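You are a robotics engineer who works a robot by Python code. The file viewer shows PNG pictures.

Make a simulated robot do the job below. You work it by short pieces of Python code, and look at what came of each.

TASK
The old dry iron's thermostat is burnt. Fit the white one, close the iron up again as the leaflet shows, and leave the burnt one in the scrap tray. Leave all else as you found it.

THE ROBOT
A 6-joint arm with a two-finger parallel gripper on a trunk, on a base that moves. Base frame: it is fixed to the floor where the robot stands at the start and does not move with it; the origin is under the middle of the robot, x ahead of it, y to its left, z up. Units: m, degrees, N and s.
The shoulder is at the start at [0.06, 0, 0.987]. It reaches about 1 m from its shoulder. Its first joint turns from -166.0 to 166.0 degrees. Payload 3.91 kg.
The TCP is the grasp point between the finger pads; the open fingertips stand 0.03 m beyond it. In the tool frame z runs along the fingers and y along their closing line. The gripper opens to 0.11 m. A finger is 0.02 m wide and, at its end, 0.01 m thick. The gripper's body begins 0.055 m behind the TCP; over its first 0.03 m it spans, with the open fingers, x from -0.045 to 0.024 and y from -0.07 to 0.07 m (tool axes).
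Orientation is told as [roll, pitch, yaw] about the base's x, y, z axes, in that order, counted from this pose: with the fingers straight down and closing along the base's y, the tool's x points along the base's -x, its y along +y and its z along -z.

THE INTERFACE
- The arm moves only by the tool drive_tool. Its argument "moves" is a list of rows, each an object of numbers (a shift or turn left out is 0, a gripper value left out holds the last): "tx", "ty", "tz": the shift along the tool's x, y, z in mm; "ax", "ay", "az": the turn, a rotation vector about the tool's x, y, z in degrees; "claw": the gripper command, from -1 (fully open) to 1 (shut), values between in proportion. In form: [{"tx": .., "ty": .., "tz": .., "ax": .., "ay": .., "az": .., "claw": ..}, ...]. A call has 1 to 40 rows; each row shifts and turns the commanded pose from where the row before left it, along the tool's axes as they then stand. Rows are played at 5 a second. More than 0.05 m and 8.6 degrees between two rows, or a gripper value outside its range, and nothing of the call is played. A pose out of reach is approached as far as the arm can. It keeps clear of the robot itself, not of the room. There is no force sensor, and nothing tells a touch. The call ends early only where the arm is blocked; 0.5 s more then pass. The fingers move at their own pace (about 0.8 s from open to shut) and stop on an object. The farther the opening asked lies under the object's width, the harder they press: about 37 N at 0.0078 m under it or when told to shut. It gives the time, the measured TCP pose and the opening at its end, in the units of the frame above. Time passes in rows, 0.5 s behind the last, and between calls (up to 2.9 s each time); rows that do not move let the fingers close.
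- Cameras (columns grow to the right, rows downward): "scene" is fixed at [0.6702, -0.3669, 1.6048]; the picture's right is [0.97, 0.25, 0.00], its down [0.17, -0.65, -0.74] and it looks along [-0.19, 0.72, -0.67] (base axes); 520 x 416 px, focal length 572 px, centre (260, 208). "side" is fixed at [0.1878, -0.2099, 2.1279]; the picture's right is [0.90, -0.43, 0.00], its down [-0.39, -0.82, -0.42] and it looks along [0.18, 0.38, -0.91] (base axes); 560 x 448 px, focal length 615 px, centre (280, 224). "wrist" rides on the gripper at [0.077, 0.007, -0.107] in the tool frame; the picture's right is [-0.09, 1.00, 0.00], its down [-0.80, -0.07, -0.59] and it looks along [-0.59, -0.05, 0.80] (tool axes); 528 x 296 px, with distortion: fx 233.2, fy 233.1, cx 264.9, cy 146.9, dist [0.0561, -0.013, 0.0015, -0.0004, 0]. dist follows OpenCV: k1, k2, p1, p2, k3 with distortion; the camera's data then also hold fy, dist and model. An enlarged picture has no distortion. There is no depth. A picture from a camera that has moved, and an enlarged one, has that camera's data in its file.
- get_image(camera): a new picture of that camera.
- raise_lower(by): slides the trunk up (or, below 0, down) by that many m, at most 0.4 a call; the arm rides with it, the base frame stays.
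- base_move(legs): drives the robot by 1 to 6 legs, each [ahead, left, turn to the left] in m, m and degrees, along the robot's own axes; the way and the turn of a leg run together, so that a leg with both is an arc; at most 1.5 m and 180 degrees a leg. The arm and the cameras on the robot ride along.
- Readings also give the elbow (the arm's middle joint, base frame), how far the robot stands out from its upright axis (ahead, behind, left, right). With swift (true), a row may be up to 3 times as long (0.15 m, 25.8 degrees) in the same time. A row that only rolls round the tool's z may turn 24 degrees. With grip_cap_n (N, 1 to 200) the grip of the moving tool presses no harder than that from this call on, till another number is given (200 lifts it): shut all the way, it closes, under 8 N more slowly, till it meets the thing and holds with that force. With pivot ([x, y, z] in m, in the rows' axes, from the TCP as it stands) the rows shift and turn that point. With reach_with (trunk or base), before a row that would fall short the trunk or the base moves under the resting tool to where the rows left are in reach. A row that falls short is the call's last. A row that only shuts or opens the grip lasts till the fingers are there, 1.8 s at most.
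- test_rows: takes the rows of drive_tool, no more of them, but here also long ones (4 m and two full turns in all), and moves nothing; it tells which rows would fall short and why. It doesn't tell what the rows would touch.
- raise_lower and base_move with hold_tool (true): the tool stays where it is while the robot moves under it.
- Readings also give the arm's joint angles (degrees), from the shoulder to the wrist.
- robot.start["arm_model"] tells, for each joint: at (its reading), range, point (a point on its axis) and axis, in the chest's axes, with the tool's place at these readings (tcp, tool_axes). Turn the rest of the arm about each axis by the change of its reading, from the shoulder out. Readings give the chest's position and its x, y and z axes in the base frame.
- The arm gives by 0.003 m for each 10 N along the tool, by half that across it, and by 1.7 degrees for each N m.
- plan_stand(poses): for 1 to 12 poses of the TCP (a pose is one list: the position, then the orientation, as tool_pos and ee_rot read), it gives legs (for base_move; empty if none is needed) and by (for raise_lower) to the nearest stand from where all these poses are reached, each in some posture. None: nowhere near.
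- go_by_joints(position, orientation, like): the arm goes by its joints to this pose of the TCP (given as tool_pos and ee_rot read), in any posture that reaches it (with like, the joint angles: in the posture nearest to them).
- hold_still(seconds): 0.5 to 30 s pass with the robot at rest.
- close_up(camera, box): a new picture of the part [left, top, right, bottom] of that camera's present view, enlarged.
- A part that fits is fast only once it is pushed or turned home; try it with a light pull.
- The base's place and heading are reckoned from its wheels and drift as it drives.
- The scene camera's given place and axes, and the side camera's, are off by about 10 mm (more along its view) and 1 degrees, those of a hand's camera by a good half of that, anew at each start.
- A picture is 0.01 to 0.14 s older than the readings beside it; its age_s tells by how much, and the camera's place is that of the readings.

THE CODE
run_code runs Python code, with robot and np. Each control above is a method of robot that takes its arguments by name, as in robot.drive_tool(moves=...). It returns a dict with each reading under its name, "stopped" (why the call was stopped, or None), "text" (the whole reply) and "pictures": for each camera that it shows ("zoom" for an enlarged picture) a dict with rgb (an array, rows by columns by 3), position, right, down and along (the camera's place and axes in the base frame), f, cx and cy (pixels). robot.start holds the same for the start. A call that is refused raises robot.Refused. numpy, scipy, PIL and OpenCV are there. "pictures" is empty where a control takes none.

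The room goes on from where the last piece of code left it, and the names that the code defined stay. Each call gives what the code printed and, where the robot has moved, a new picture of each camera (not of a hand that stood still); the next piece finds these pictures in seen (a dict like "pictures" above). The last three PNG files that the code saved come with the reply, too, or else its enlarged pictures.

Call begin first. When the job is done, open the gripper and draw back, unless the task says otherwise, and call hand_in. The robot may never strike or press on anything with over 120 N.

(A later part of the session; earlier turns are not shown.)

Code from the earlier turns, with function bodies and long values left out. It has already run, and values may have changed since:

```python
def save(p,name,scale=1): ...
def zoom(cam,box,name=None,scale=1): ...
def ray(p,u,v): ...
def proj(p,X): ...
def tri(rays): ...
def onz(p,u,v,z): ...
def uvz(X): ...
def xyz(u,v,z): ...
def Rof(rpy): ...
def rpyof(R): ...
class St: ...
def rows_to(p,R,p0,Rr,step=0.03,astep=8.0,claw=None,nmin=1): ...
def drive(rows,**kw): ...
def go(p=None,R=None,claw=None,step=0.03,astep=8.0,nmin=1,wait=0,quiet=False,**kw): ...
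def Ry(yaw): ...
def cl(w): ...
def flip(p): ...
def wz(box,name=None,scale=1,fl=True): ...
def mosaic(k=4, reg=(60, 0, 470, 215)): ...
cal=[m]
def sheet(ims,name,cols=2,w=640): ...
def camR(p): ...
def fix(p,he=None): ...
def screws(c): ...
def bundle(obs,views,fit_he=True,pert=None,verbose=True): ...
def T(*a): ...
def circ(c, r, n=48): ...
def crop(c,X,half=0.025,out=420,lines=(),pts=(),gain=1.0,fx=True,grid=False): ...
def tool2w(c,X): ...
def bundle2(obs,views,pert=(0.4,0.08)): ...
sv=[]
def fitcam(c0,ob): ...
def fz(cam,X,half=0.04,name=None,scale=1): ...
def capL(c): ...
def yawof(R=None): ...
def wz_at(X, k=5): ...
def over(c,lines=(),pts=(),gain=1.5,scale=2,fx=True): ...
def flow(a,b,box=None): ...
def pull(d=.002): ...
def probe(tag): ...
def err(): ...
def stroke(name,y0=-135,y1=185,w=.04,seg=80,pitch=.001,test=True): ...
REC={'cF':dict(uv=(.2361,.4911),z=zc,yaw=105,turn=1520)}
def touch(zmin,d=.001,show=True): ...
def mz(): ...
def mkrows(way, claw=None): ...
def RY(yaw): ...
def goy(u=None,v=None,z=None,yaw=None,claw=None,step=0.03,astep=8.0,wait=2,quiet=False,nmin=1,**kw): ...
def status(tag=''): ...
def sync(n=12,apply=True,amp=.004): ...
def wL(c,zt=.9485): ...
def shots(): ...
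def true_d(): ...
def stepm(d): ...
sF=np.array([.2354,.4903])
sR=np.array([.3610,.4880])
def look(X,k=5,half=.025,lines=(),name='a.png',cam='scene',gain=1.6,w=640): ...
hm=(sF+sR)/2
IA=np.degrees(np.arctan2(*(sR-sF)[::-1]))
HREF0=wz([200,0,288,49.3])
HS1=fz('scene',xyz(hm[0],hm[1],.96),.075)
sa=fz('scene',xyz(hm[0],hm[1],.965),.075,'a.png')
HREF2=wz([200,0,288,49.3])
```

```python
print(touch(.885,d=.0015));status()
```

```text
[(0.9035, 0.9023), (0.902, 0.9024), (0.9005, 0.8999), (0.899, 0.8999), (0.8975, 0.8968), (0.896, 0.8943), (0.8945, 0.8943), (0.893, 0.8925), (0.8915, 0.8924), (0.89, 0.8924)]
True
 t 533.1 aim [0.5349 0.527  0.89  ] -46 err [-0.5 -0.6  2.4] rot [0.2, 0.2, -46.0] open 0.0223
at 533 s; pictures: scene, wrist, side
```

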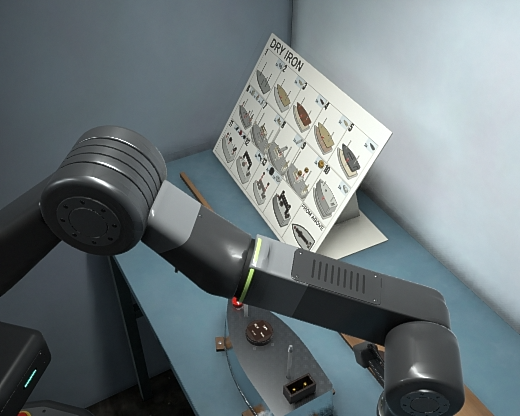

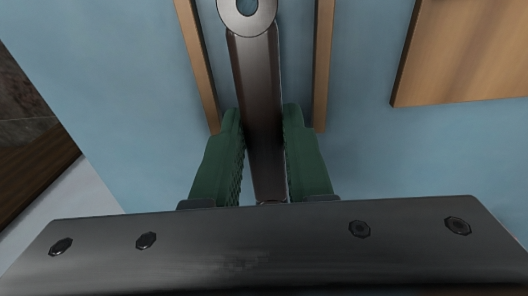

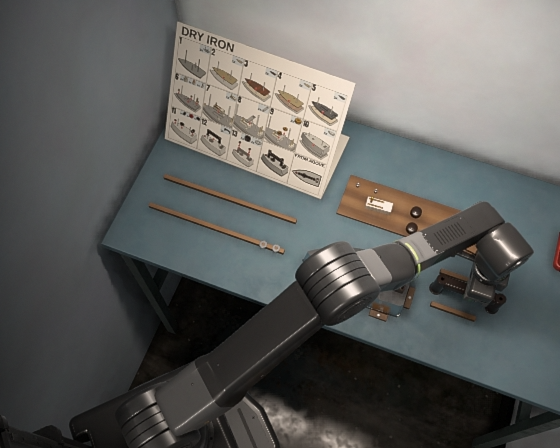

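```python
goy(z=.8926,quiet=True)
HREF3=wz([200,0,288,49.3])
goy(claw=cl(.045),wait=5)
REC['handle']['rest']=(.5349,.527,.8928,-46)
HREF4=wz([200,0,288,49.3]);print(flow(HREF3,HREF4,(60,60,440,280)))
goy(z=.94,step=.01,quiet=True);goy(z=1.02,quiet=True)
goy(.31,.489,1.02,-46,claw=-1,quiet=True)
CV={}
goy(.30,.47,1.01,44,wait=3);CV[0]=mosaic(k=3,reg=(100,0,430,205))
goy(.32,.51,1.01,-136,wait=3);CV[1]=mosaic(k=3,reg=(100,0,430,205))
save(over(CV[0],gain=1.5,scale=1.3),'a.png');save(over(CV[1],gain=1.5,scale=1.3),'b.png')
```

```text
t 535.6 aim [0.5349 0.527  0.8926] -46 err [-1.1  1.  -1.4] rot [0.1, 0.1, -46.0] open 0.0454
(0.42, -0.83, 0.99)
 t 543.6 aim [0.3  0.47 1.01] 44 err [-0.1 -1.1 -0.9] rot [0.0, -0.2, 44.1] open 0.11
 t 548.9 aim [0.32 0.51 1.01] -136 err [-0.3 -0.3 -0.6] rot [-0.2, 0.0, -135.8] open 0.11
at 549 s; pictures: scene, wrist, side, a.png, b.png
```

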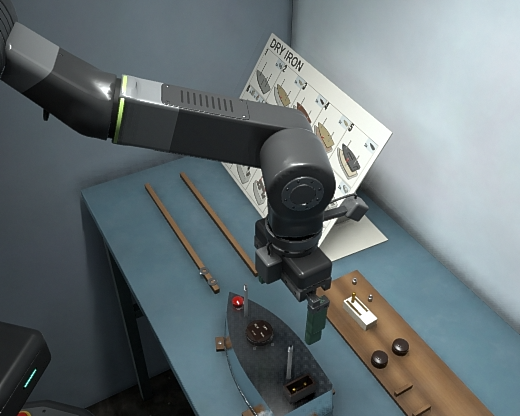

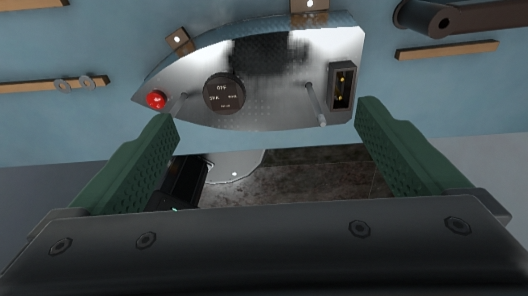

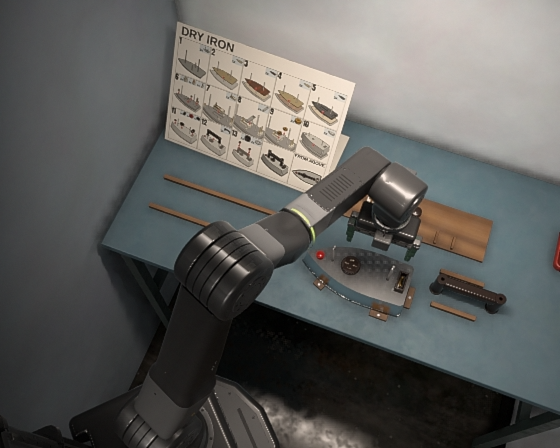

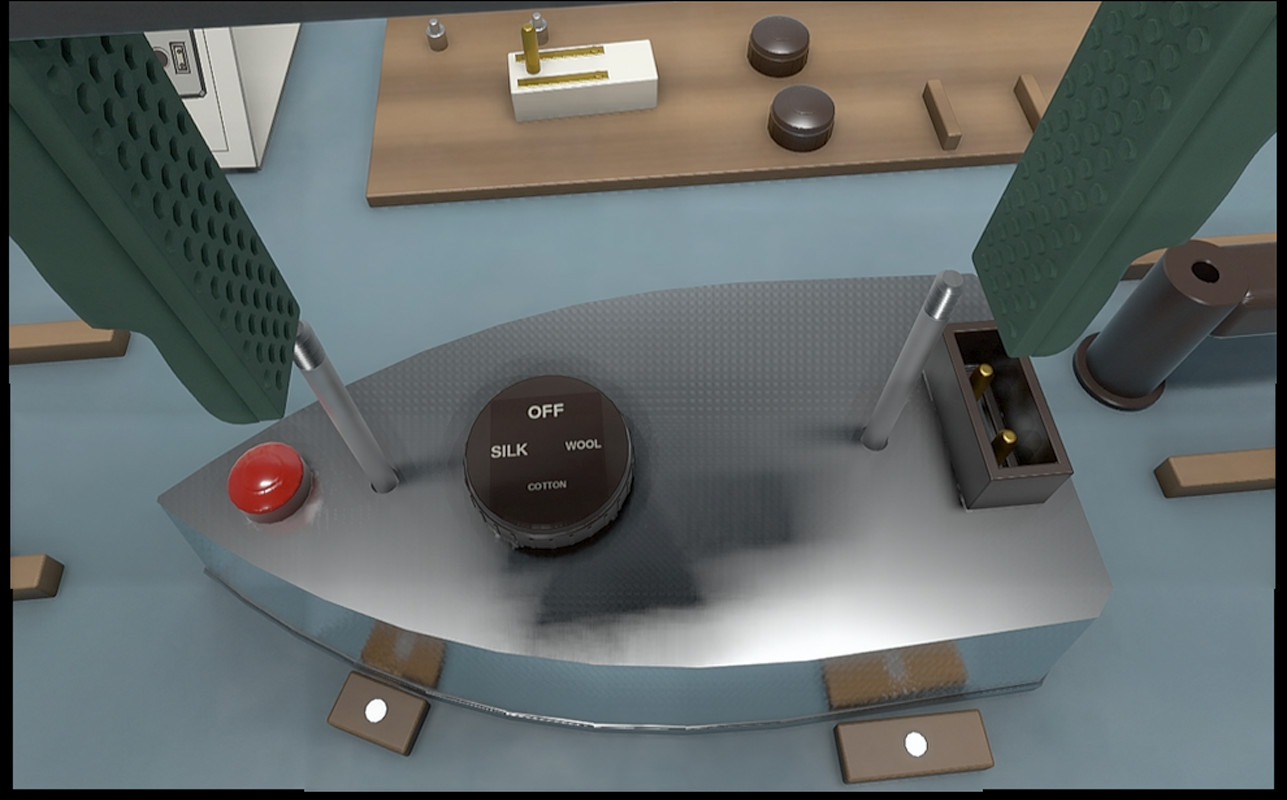

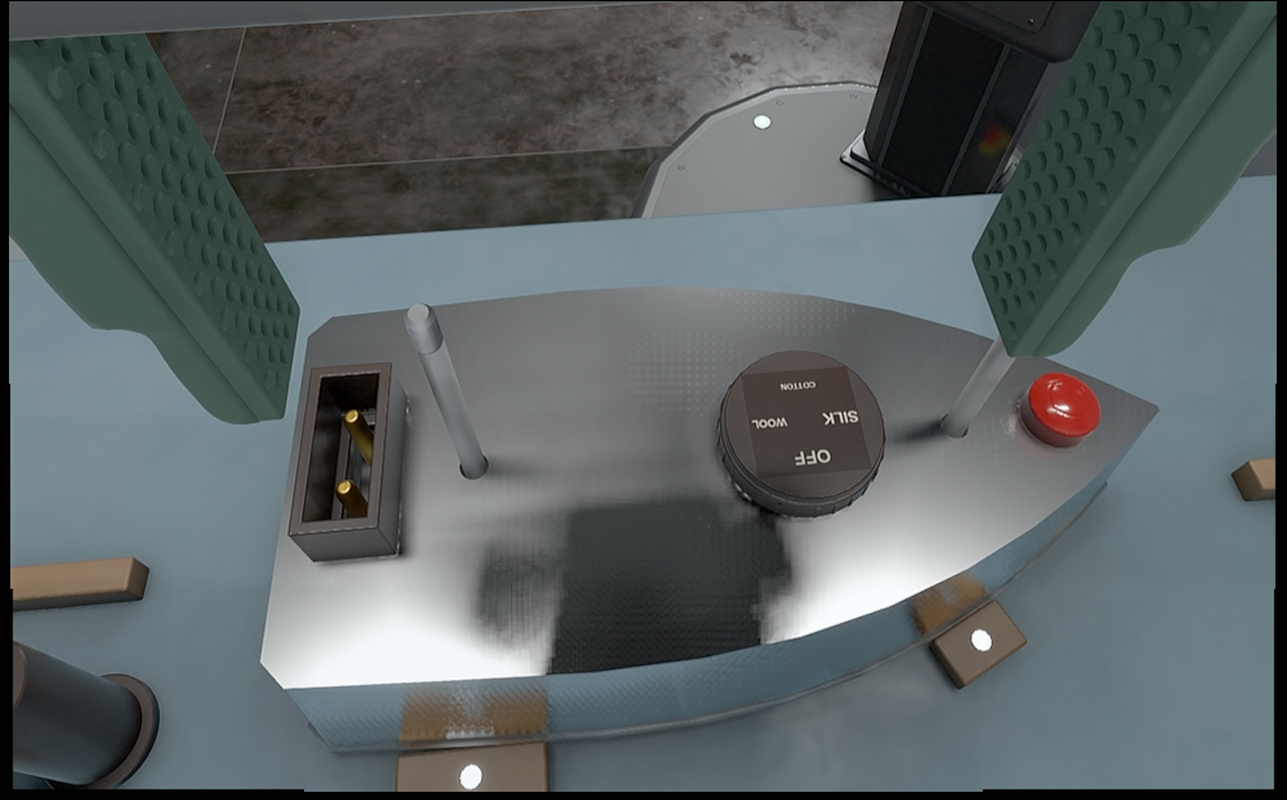

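```python
A=over(CV[0],gain=1.5,scale=1.3);B=over(CV[1],gain=1.5,scale=1.3)
print('tip',T((A,158,499),(B,1159,409)))
print('OFF',T((A,546,410),(B,812,458)),'SILK',T((A,509,450),(B,840,417)),'WOOL',T((A,583,445),(B,769,423)),'COT',T((A,547,485),(B,797,386)))
print('studR',T((A,950,279),(B,419,313)),'pins',T((A,986,370),(B,344,487)),T((A,1007,437),(B,351,416)))
print('shroud',T((A,1072,471),(B,311,368)),T((A,985,477),(B,392,362)),T((A,944,325),(B,387,527)))
print('screws',T((A,915,744),(A,915,744))[0] if 0 else [uvz(onz(fix(c),x,y,.8308)) for c,x,y in [(A,375,710),(A,915,744),(B,981,640),(B,470,776)]])
for x,y in [(158,499),(280,583),(400,626),(510,652),(600,664),(700,667),(830,658),(1095,617),(1112,587),(420,352),(570,305),(720,283),(880,276)]: print(np.round(uvz(onz(fix(A),x,y,.886)),4),end=' ')
print()
for x,y in [(1159,409),(1030,525),(890,605),(760,643),(550,675),(285,688),(261,661),(309,338),(332,317),(650,287),(800,295),(940,325)]: print(np.round(uvz(onz(fix(B),x,y,.886)),4),end=' ')
print('\nholes',[uvz(onz(fix(c),x,y,.886)) for c,x,y in [(A,384,480),(A,874,438),(B,955,425),(B,473,466)]])
```

```text
tip (array([0.1804, 0.4918, 0.8841]), array([0.04, 0.04]))
OFF (array([0.2781, 0.4999, 0.8955]), array([0.07, 0.07])) SILK (array([0.2687, 0.4901, 0.8957]), array([0.14, 0.14])) WOOL (array([0.2867, 0.4896, 0.8953]), array([0.08, 0.08])) COT (array([0.2775, 0.4804, 0.8954]), array([0.15, 0.15]))
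studR (array([0.3613, 0.4884, 0.9583]), array([0.05, 0.05])) pins (array([0.3896, 0.4967, 0.8999]), array([0.26, 0.26])) (array([0.3891, 0.4787, 0.8996]), array([0.15, 0.15]))
shroud (array([0.3987, 0.467 , 0.9045]), array([0.07, 0.07])) (array([0.3785, 0.4677, 0.9047]), array([0.4, 0.4])) (array([0.3795, 0.5084, 0.9043]), array([1.74, 1.74]))
screws [array([0.2243, 0.4485, 0.8308]), array([0.3671, 0.4246, 0.8308]), array([0.2268, 0.5324, 0.8308]), array([0.3701, 0.5499, 0.8308])]
[0.1813 0.491  0.886 ] [0.2138 0.4673 0.886 ] [0.2421 0.4547 0.886 ] [0.2668 0.4465 0.886 ] [0.2866 0.4418 0.886 ] [0.3086 0.4388 0.886 ] [0.3377 0.4375 0.886 ] [0.4001 0.4393 0.886 ] [0.4068 0.4453 0.886 ] [0.2439 0.5256 0.886 ] [0.2858 0.5364 0.886 ] [0.3294 0.5392 0.886 ] [0.3762 0.5366 0.886 ] 
[0.1817 0.4926 0.886 ] [0.2269 0.5186 0.886 ] [0.2658 0.533  0.886 ] [0.2972 0.5378 0.886 ] [0.3445 0.5393 0.886 ] [0.4022 0.5355 0.886 ] [0.4082 0.5294 0.886 ] [0.4067 0.4467 0.886 ] [0.401  0.4405 0.886 ] [0.3109 0.4401 0.886 ] [0.2684 0.4474 0.886 ] [0.2314 0.4614 0.886 ] 
holes [array([0.2363, 0.4899, 0.886 ]), array([0.3612, 0.4876, 0.886 ]), array([0.2368, 0.4912, 0.886 ]), array([0.3615, 0.4889, 0.886 ])]
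at 549 s; pictures: none, as the robot has not moved
```

```python
dC=np.array([.2777,.4899])
goy(dC[0],dC[1],1.01,-46,claw=cl(.055),quiet=True)
goy(z=.94,step=.012,quiet=True)
goy(z=.9185,step=.006)
DH0=wz_at(xyz(*dC,.893),4);s0=fz('scene',xyz(*dC,.885),.06)
sheet([over(DH0,[circ([*dC,.8955],.02)]),over(s0,fx=False)],'a.png',2,600)
```

```text
t 554.9 aim [0.2777 0.4899 0.9185] -46 err [ 0.4 -1.2  0.4] rot [0.0, 0.1, -46.0] open 0.0551
at 555 s; pictures: scene, wrist, side, a.png
```

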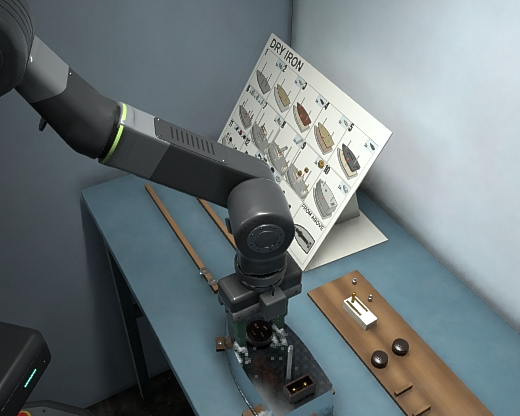

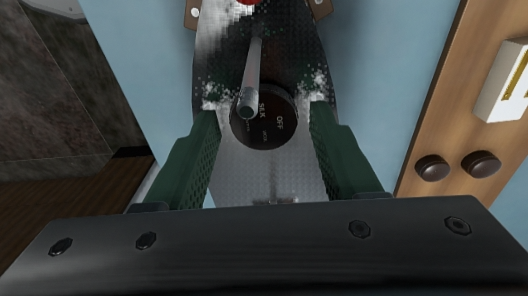

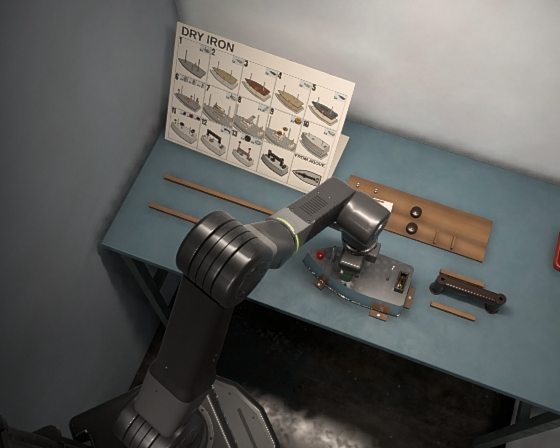

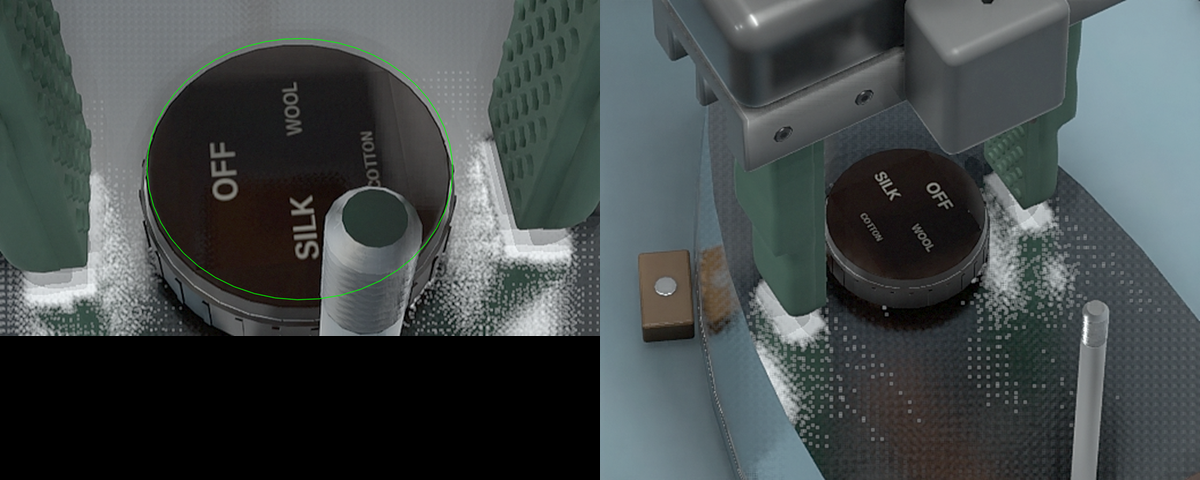

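```python
goy(u=.2773,z=.9172,quiet=True)
goy(claw=1,wait=7,grip_cap_n=25)
Xc=xyz(.32,.489,.88)
s0=fz('scene',Xc,.09);DH1=wz_at(xyz(*dC,.893),4)
goy(z=.9205,step=.001,wait=3)
s1=fz('scene',Xc,.09)
def fl3(a,b,X,r=22):
    u,v=proj(a,X).astype(int);return flow(a,b,(u-r,v-r,u+r,v+r))
print('dial',fl3(s0,s1,xyz(*dC,.8955)),'shroud',fl3(s0,s1,xyz(.3987,.467,.9045)),'stud',fl3(s0,s1,xyz(*sR,.958),12))
sheet([over(s0,fx=False),over(s1,fx=False)],'a.png',2,640)
```

```text
t 558.2 aim [0.2773 0.4899 0.9172] -46 err [ 0.   0.5 -0.5] rot [0.0, 0.1, -45.9] open 0.0409
 t 559.7 aim [0.2773 0.4899 0.9205] -46 err [-1.5 -0.7  1. ] rot [0.2, 0.0, -46.1] open 0.0409
dial (-2.09, -5.11, 0.91) shroud (-1.98, -0.19, 0.92) stud (0.0, 0.01, 0.99)
at 560 s; pictures: scene, wrist, side, a.png
```

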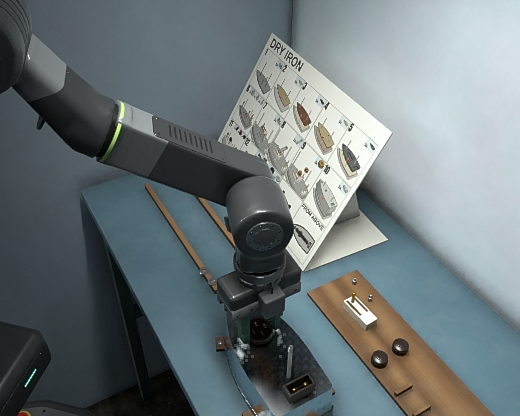

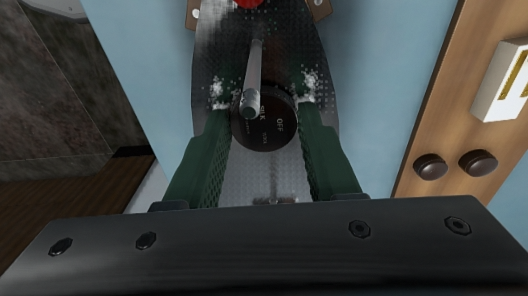

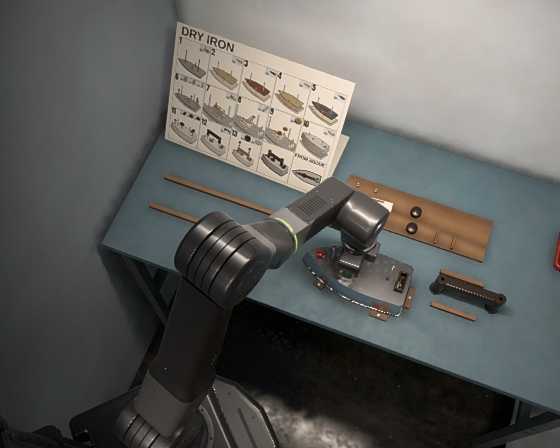

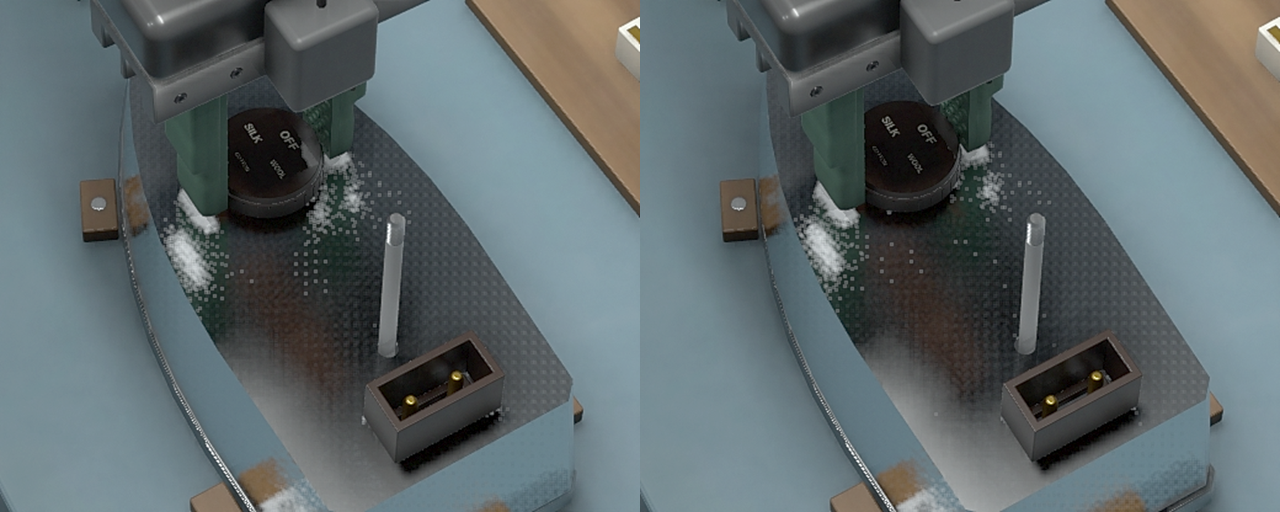

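```python
goy(z=.9168,step=.001,wait=3)
goy(claw=cl(.055),wait=5,quiet=True)
s2=fz('scene',Xc,.09)
print('dial',fl3(s0,s2,xyz(*dC,.8955)),'shroud',fl3(s0,s2,xyz(.3987,.467,.9045)))
goy(z=1.01,step=.015,quiet=True)
cvU=.323; cvV=sF[1]+(cvU-sF[0])*np.tan(np.radians(IA));print(cvV)
goy(cvU,cvV,1.01,134,claw=-1,quiet=True)
goy(z=.925,step=.012)
m=mosaic(k=3,reg=(100,0,430,205))
L=[np.array([xyz(cvU+du,cvV+sg*.055,.885) for du in (-.01,.01)]) for sg in (-1,1)]
save(over(m,L,gain=1.4,scale=1.2),'a.png')
```

```text
t 561.2 aim [0.2773 0.4899 0.9168] -46 err [-0.6  0.2 -0.3] rot [0.1, -0.1, -46.1] open 0.0409
dial (0.2, 0.05, 0.93) shroud (0.02, 0.19, 0.98)
0.48869585987261144
 t 572.1 aim [0.323  0.4887 0.925 ] 134 err [ 0.3 -0.  -1.1] rot [-0.3, -0.2, 134.0] open 0.1097
at 572 s; pictures: scene, wrist, side, a.png
```

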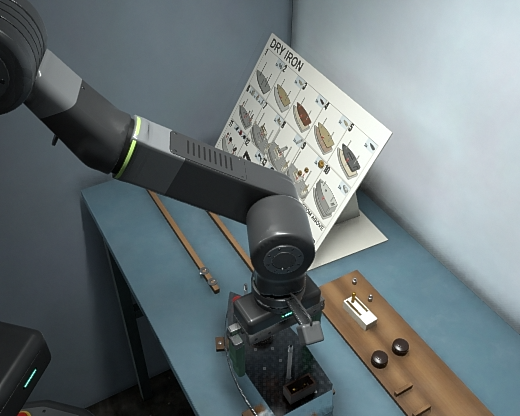

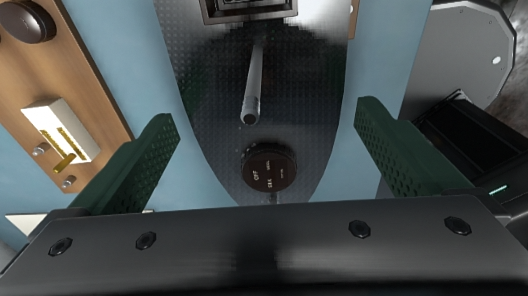

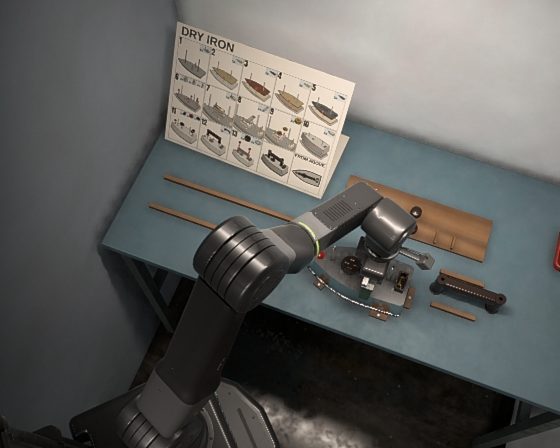

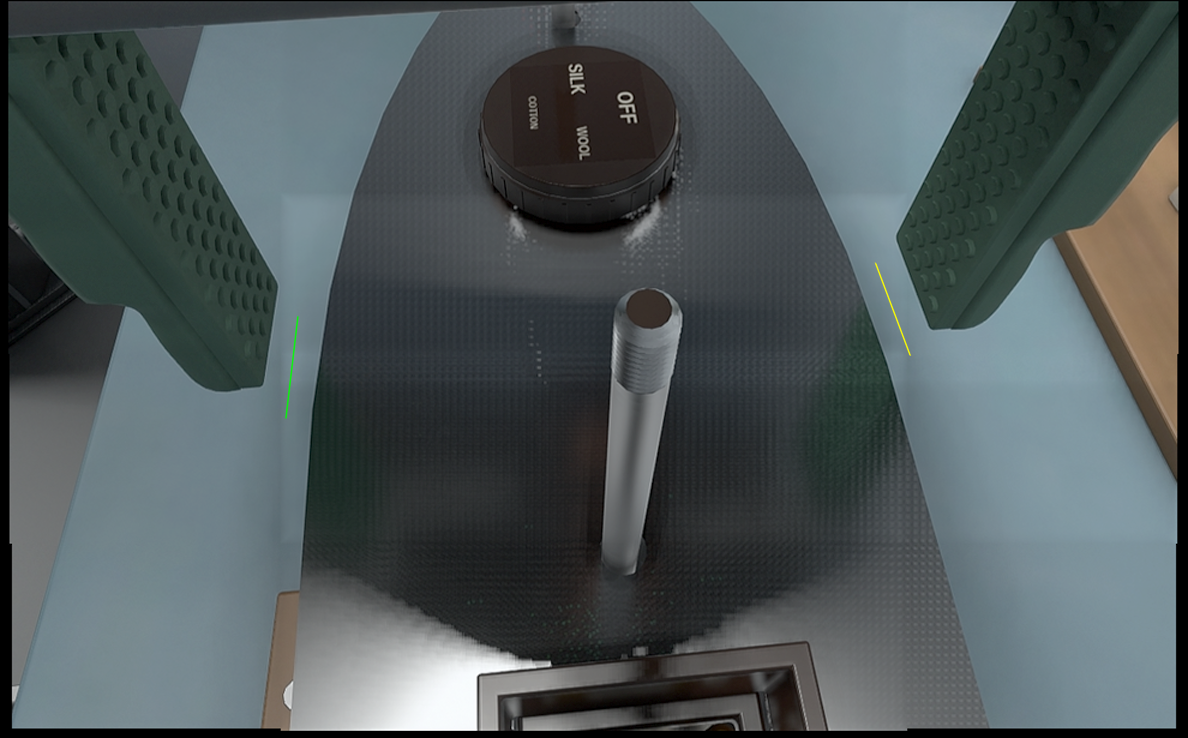

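```python
goy(v=cvV+.0004,z=.893,step=.005)
s0=fz('scene',xyz(.32,.489,.90),.09)
goy(claw=1,wait=6,grip_cap_n=200)
REC['cover']=dict(uv=(cvU,cvV+.0004),z=.893,yaw=134)
CREF0=mosaic(k=4,reg=(150,0,380,205))
s1=fz('scene',xyz(.32,.489,.90),.09)
print('shroud',fl3(s0,s1,xyz(.3987,.467,.9045)))
sheet([over(CREF0,gain=1.4,scale=1),over(s1,fx=False)],'a.png',2,640)
```

```text
t 574.0 aim [0.323  0.4891 0.893 ] 134 err [-0.4  1.2 -0.3] rot [-0.3, -0.2, 134.0] open 0.1097
 t 576.0 aim [0.323  0.4891 0.893 ] 134 err [-0.4  1.1 -0.5] rot [-0.3, -0.2, 134.0] open 0.1038
shroud (0.02, -0.65, 0.98)
at 576 s; pictures: scene, wrist, side, a.png
```

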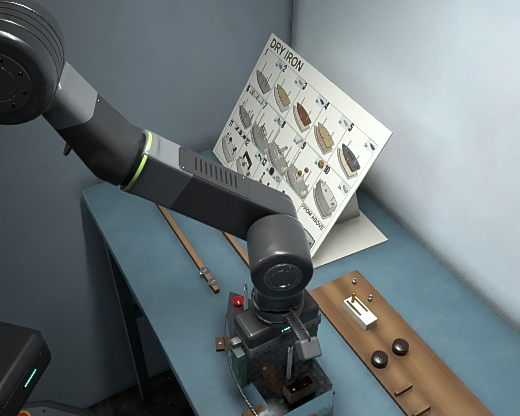

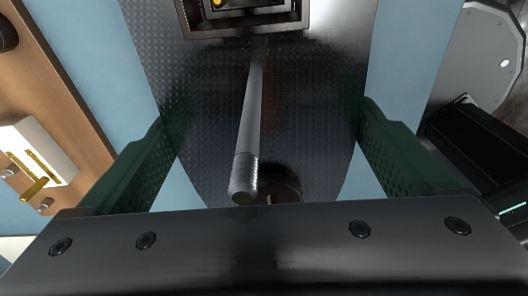

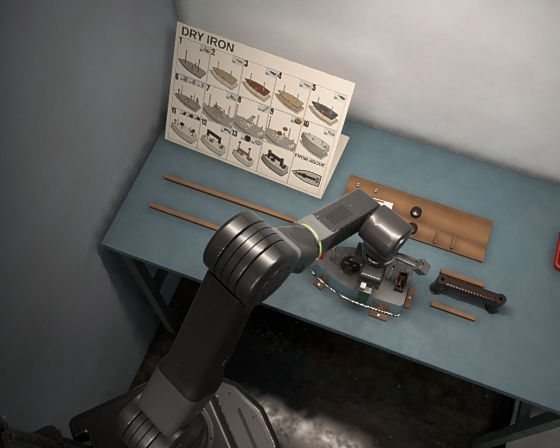

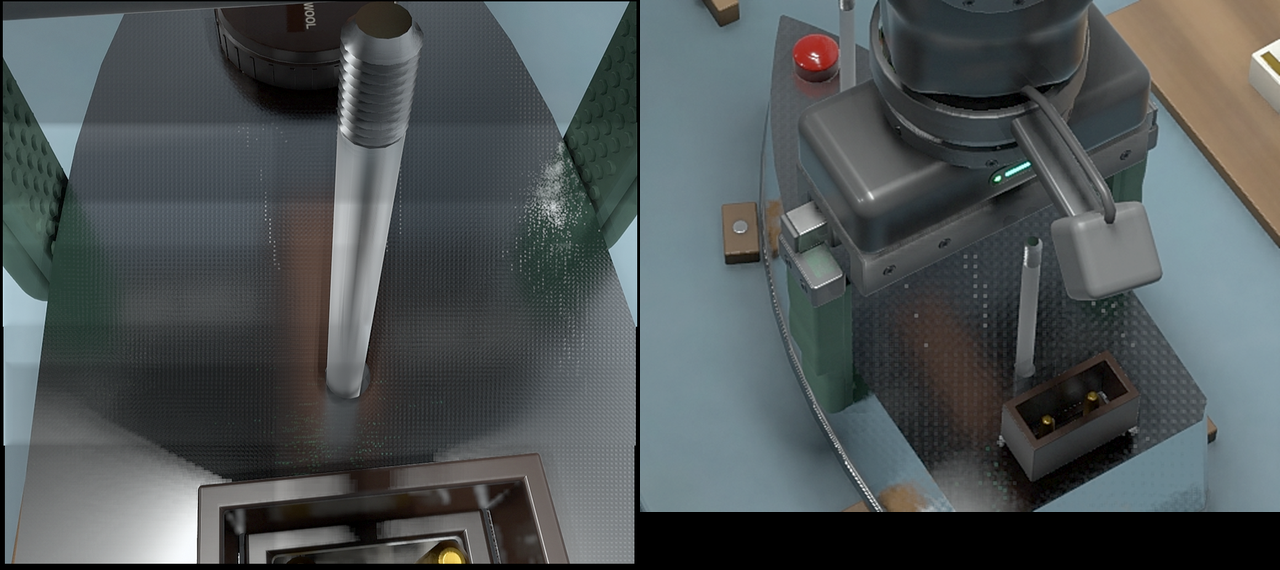

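```python
def covshot(): return fz('scene',xyz(.31,.489,.90),.105)
c0=covshot()
Plens=xyz(.209,.491,.895);Psh=xyz(.3987,.467,.9045)
def covtrack(c1,dz):
    for n,Pp in (('lens',Plens),('shroud',Psh)):
        print(n,fl3(c0,c1,Pp,16),'expected',np.round(proj(c0,Pp+[0,0,dz])-proj(c0,Pp),1),end='  ')
    print()
goy(z=.898,step=.001,wait=3);c1=covshot();covtrack(c1,.005)
if err()[2]>-2.5:
    goy(z=.908,step=.002,wait=3);c1=covshot();covtrack(c1,.015)
save(over(c1,fx=False,scale=1.6),'a.png')
```

```text
t 577.9 aim [0.323  0.4891 0.898 ] 134 err [ 0.  -0.3 -1.7] rot [-0.2, -0.1, 134.1] open 0.1038
lens (0.15, -2.99, 0.95) expected [-0. -6.]  shroud (1.52, -3.75, 0.92) expected [ 0.6 -5.8]  
 t 579.8 aim [0.323  0.4891 0.908 ] 134 err [-1.1  0.1 -1.8] rot [-0.2, -0.1, 134.1] open 0.1038
lens (-0.74, -15.04, 0.93) expected [ -0.1 -18.1]  shroud (0.85, -18.68, 0.97) expected [  1.8 -17.7]
at 580 s; pictures: scene, wrist, side, a.png
```

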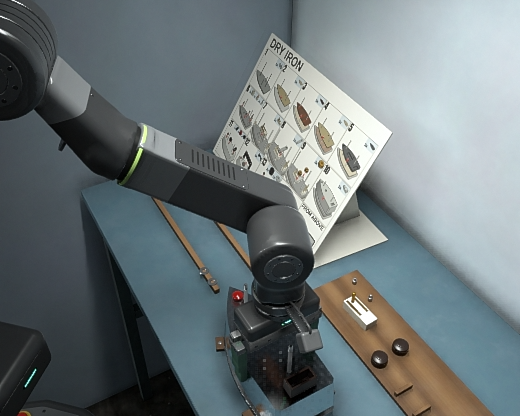

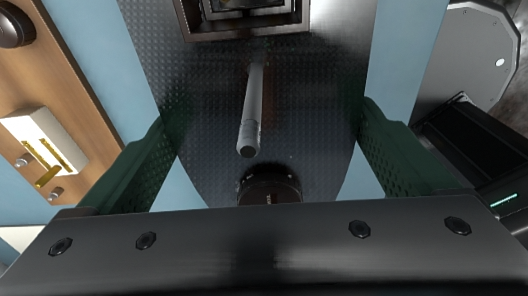

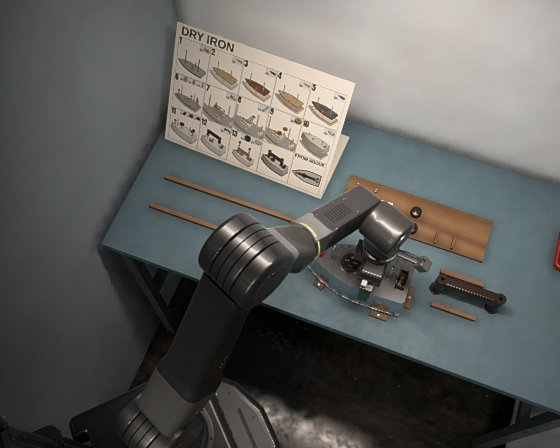

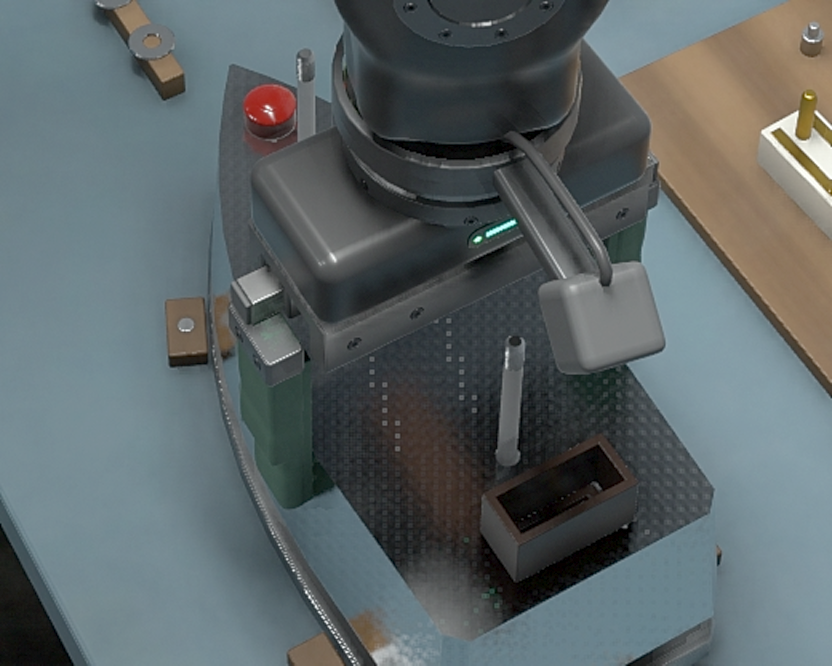

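```python
def cref(): return wz([160,0,320,89.7])
a=cref();robot.hold_still(seconds=4);b=cref()
print(flow(a,b,(40,150,200,200)),flow(a,b,(330,150,480,200)))
m=mosaic(k=4,reg=(150,0,380,205))
print('vs grip: shroudL',flow(CREF0,m,(270,670,350,740)),'shroudR',flow(CREF0,m,(720,630,810,700)),'dial',flow(CREF0,m,(300,20,460,130)))
sheet([over(a),over(b)],'a.png',2,520)
```

```text
(-0.34, -1.08, 0.98) (0.06, -1.25, 0.98)
vs grip: shroudL (-2.26, 47.59, 0.72) shroudR (0.17, -10.66, 0.85) dial (-0.04, 1.42, 0.95)
at 584 s; pictures: scene, wrist, side, a.png
```

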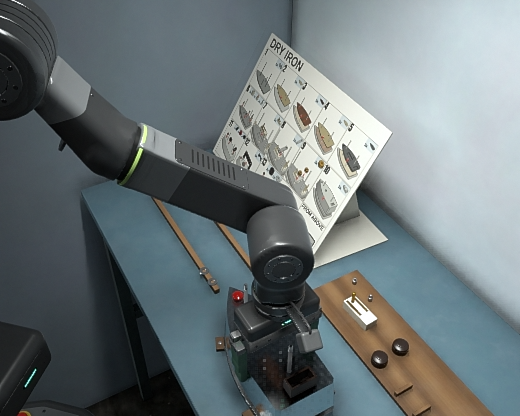

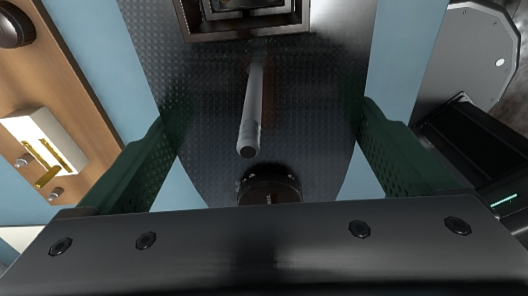

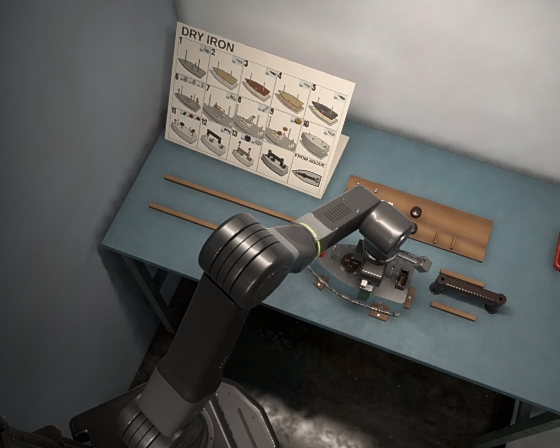

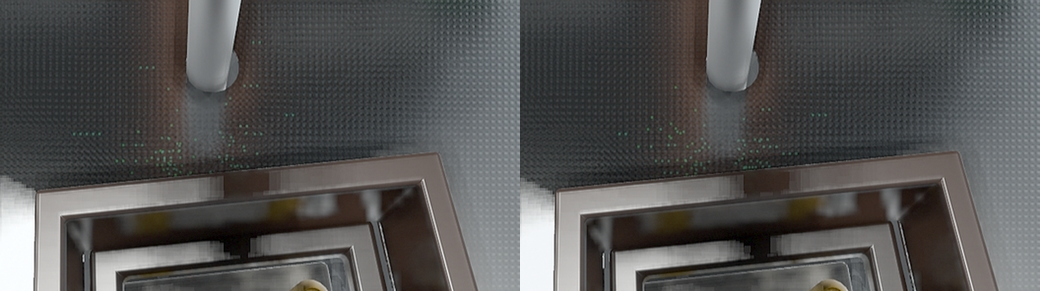

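```python
goy(z=.8925,step=.002,wait=3)
goy(claw=-1,wait=4)
c1=covshot();covtrack(c1,0)
cvU=.305; cvV=sF[1]+(cvU-sF[0])*np.tan(np.radians(IA))
goy(cvU,cvV,.897,step=.004)
goy(claw=1,wait=6,grip_cap_n=200)
REC['cover']=dict(uv=(cvU,cvV),z=.897,yaw=134)
CREF0=mosaic(k=4,reg=(150,0,380,205));a0=cref();c0=covshot()
goy(z=.912,step=.002,wait=3);c1=covshot();covtrack(c1,.015)
a=cref();robot.hold_still(seconds=4);b=cref()
sheet([over(a0),over(b),over(c0,fx=False),over(c1,fx=False)],'a.png',2,520)
print(flow(a0,a,(150,0,330,120)),flow(a,b,(150,0,330,120)))
```

```text
t 586.1 aim [0.323  0.4891 0.8925] 134 err [ 0.2 -0.1  0.8] rot [-0.3, -0.3, 134.0] open 0.1039
 t 587.7 aim [0.323  0.4891 0.8925] 134 err [-0.1  0.   1. ] rot [-0.2, -0.3, 134.1] open 0.11
lens (-0.13, 0.06, 0.98) expected [0. 0.]  shroud (0.64, 0.06, 0.97) expected [0. 0.]  
 t 589.2 aim [0.305  0.4891 0.897 ] 134 err [-1.1  0.7 -0.2] rot [-0.2, -0.2, 134.1] open 0.11
 t 591.4 aim [0.305  0.4891 0.897 ] 134 err [-1.4  0.5 -0.4] rot [0.0, -0.1, 134.1] open 0.1024
 t 593.7 aim [0.305  0.4891 0.912 ] 134 err [-0.2  0.5  0.3] rot [-0.2, -0.2, 134.0] open 0.1024
lens (-2.72, -17.34, 0.81) expected [ -0.1 -18.1]  shroud (1.88, -14.87, 0.98) expected [  1.8 -17.7]  
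(-8.12, 57.59, 0.59) (-0.28, 0.0, 0.99)
at 598 s; pictures: scene, wrist, side, a.png
```

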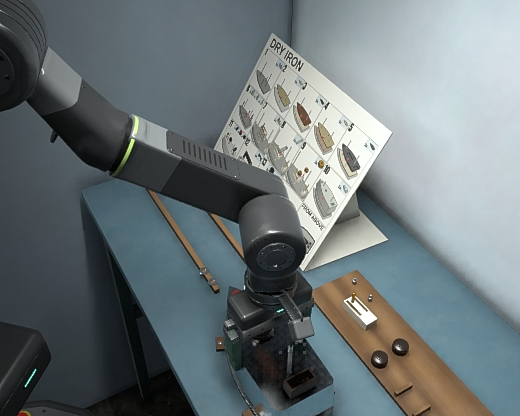

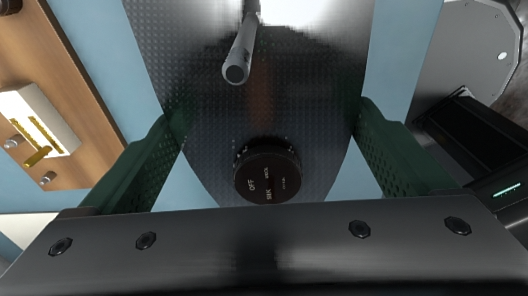

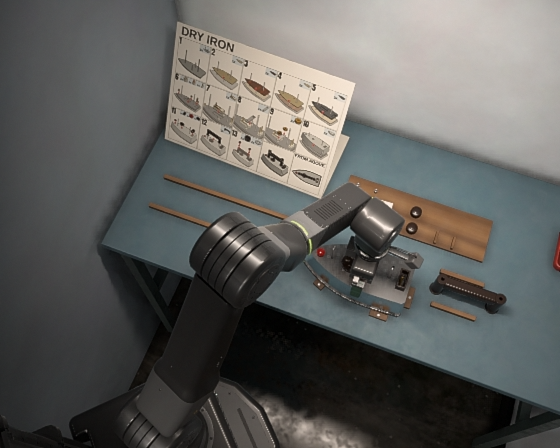

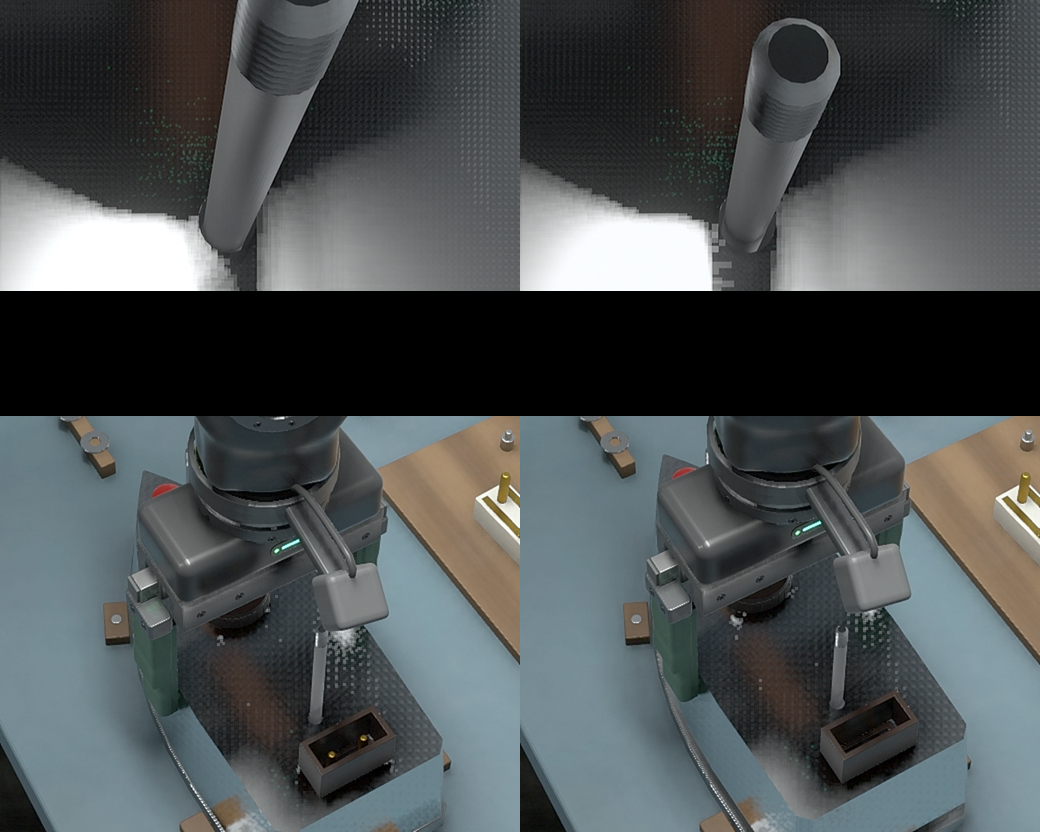

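```python
m=mosaic(k=4,reg=(150,0,380,205))
u,v=proj(fix(CREF0),xyz(.2777,.4899,.8955)).astype(int);DB=(u-95,v-70,u+95,v+60);print(DB,'dial vs grip',flow(CREF0,m,DB))
goy(z=.94,step=.004,wait=1)
goy(z=.968,step=.004,wait=3)
CREF1=mosaic(k=4,reg=(150,0,380,205));print('dial vs grip',flow(CREF0,CREF1,DB))
CS1=fz('scene',xyz(.31,.489,.94),.105)
sheet([over(CREF1,gain=1.4,scale=1),over(CS1,fx=False)],'a.png',2,640)
```

```text
(np.int64(357), np.int64(14), np.int64(547), np.int64(144)) dial vs grip (-0.0, 0.03, 0.99)
 t 599.6 aim [0.305  0.4891 0.94  ] 134 err [-1.2  0.5  0.8] rot [-0.3, -0.1, 134.0] open 0.1024
 t 601.9 aim [0.305  0.4891 0.968 ] 134 err [0.3 0.1 0.4] rot [-0.3, -0.1, 134.0] open 0.1024
dial vs grip (-0.01, 0.05, 0.98)
at 602 s; pictures: scene, wrist, side, a.png
```

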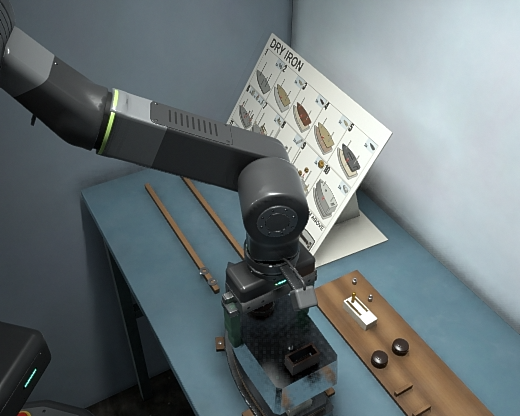

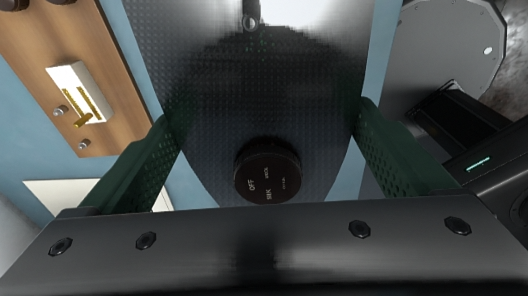

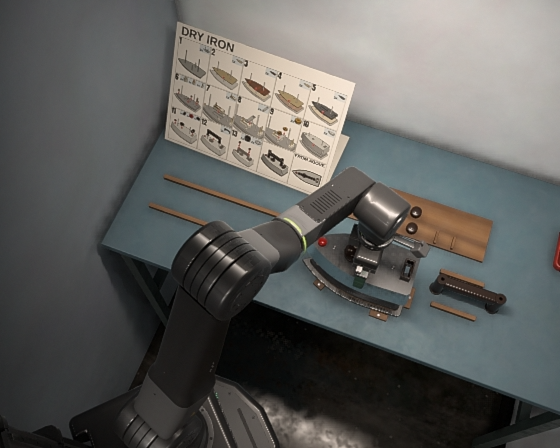

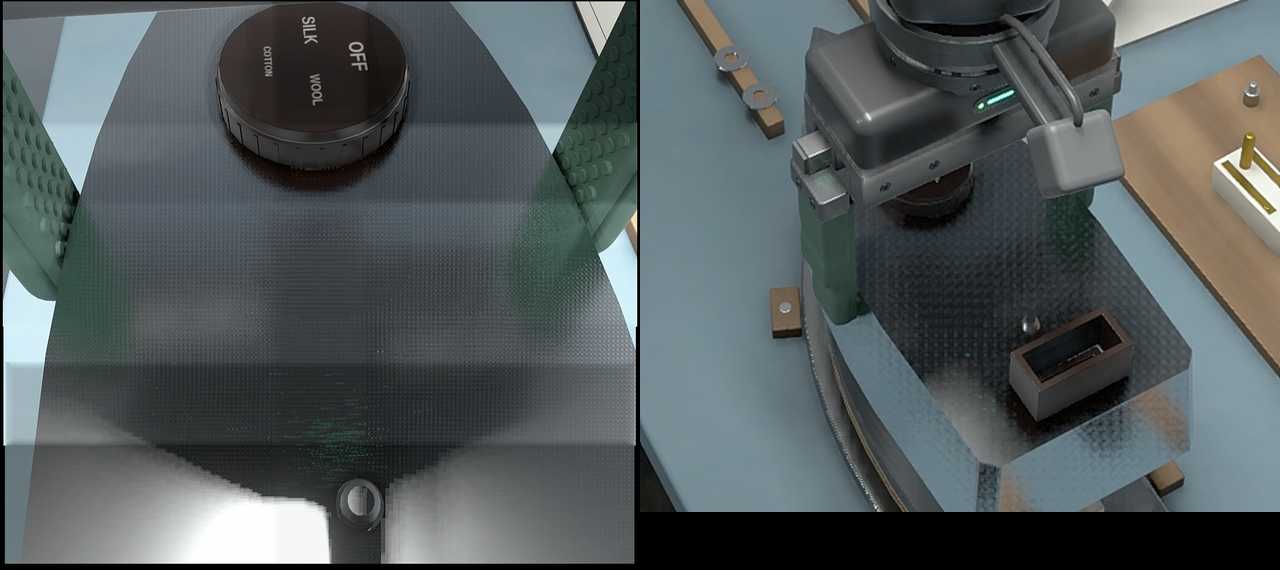

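```python
def holeshot(): return wz([206,0,294,49.3])
CH={}
CH[.968]=holeshot()
goy(z=.976,step=.002,wait=3,quiet=True);CH[.976]=holeshot()
goy(z=1.055,step=.006)
s=fz('scene',xyz(.31,.489,.96),.13)
sheet([over(CH[.968]),over(CH[.976]),over(s,fx=False)],'a.png',3,440)
```

```text
t 606.9 aim [0.305  0.4891 1.055 ] 134 err [-0.8  1.4  0.4] rot [-0.2, -0.2, 134.0] open 0.1024
at 607 s; pictures: scene, wrist, side, a.png
```

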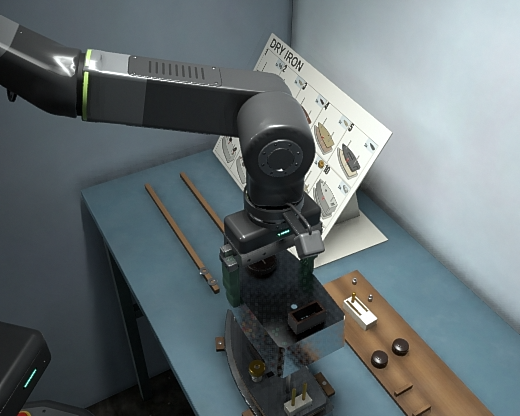

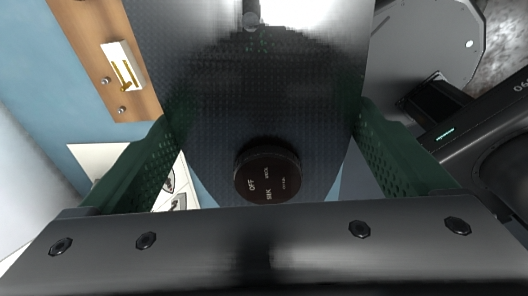

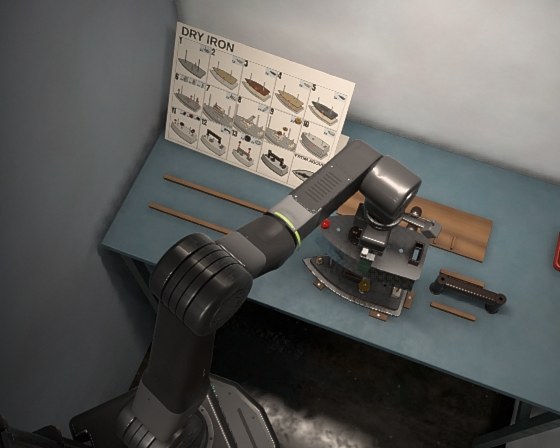

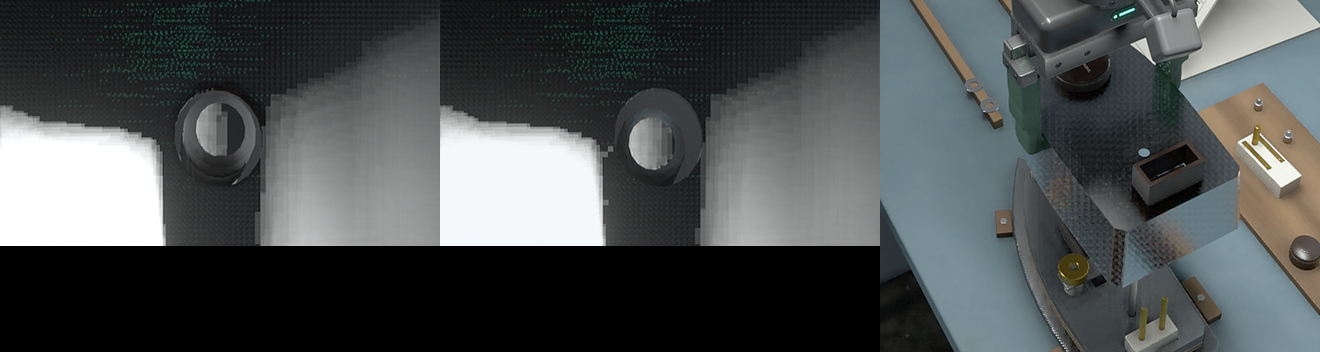

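```python
goy(-.062,.540,1.055,step=.012,quiet=True)
goy(z=.925,step=.012)
s=fz('scene',xyz(-.03,.54,.86),.13,'a.png',1.4)
m=mosaic(k=4,reg=(190,120,340,205));
print(flow(CREF0,mosaic(k=4,reg=(150,0,380,205)),DB))
```

```text
t 616.7 aim [-0.0621  0.54    0.925 ] 134 err [-0.5 -0.  -0.5] rot [-0.3, -0.1, 134.0] open 0.1024
(-0.02, 0.12, 0.96)
at 617 s; pictures: scene, wrist, side, a.png
```

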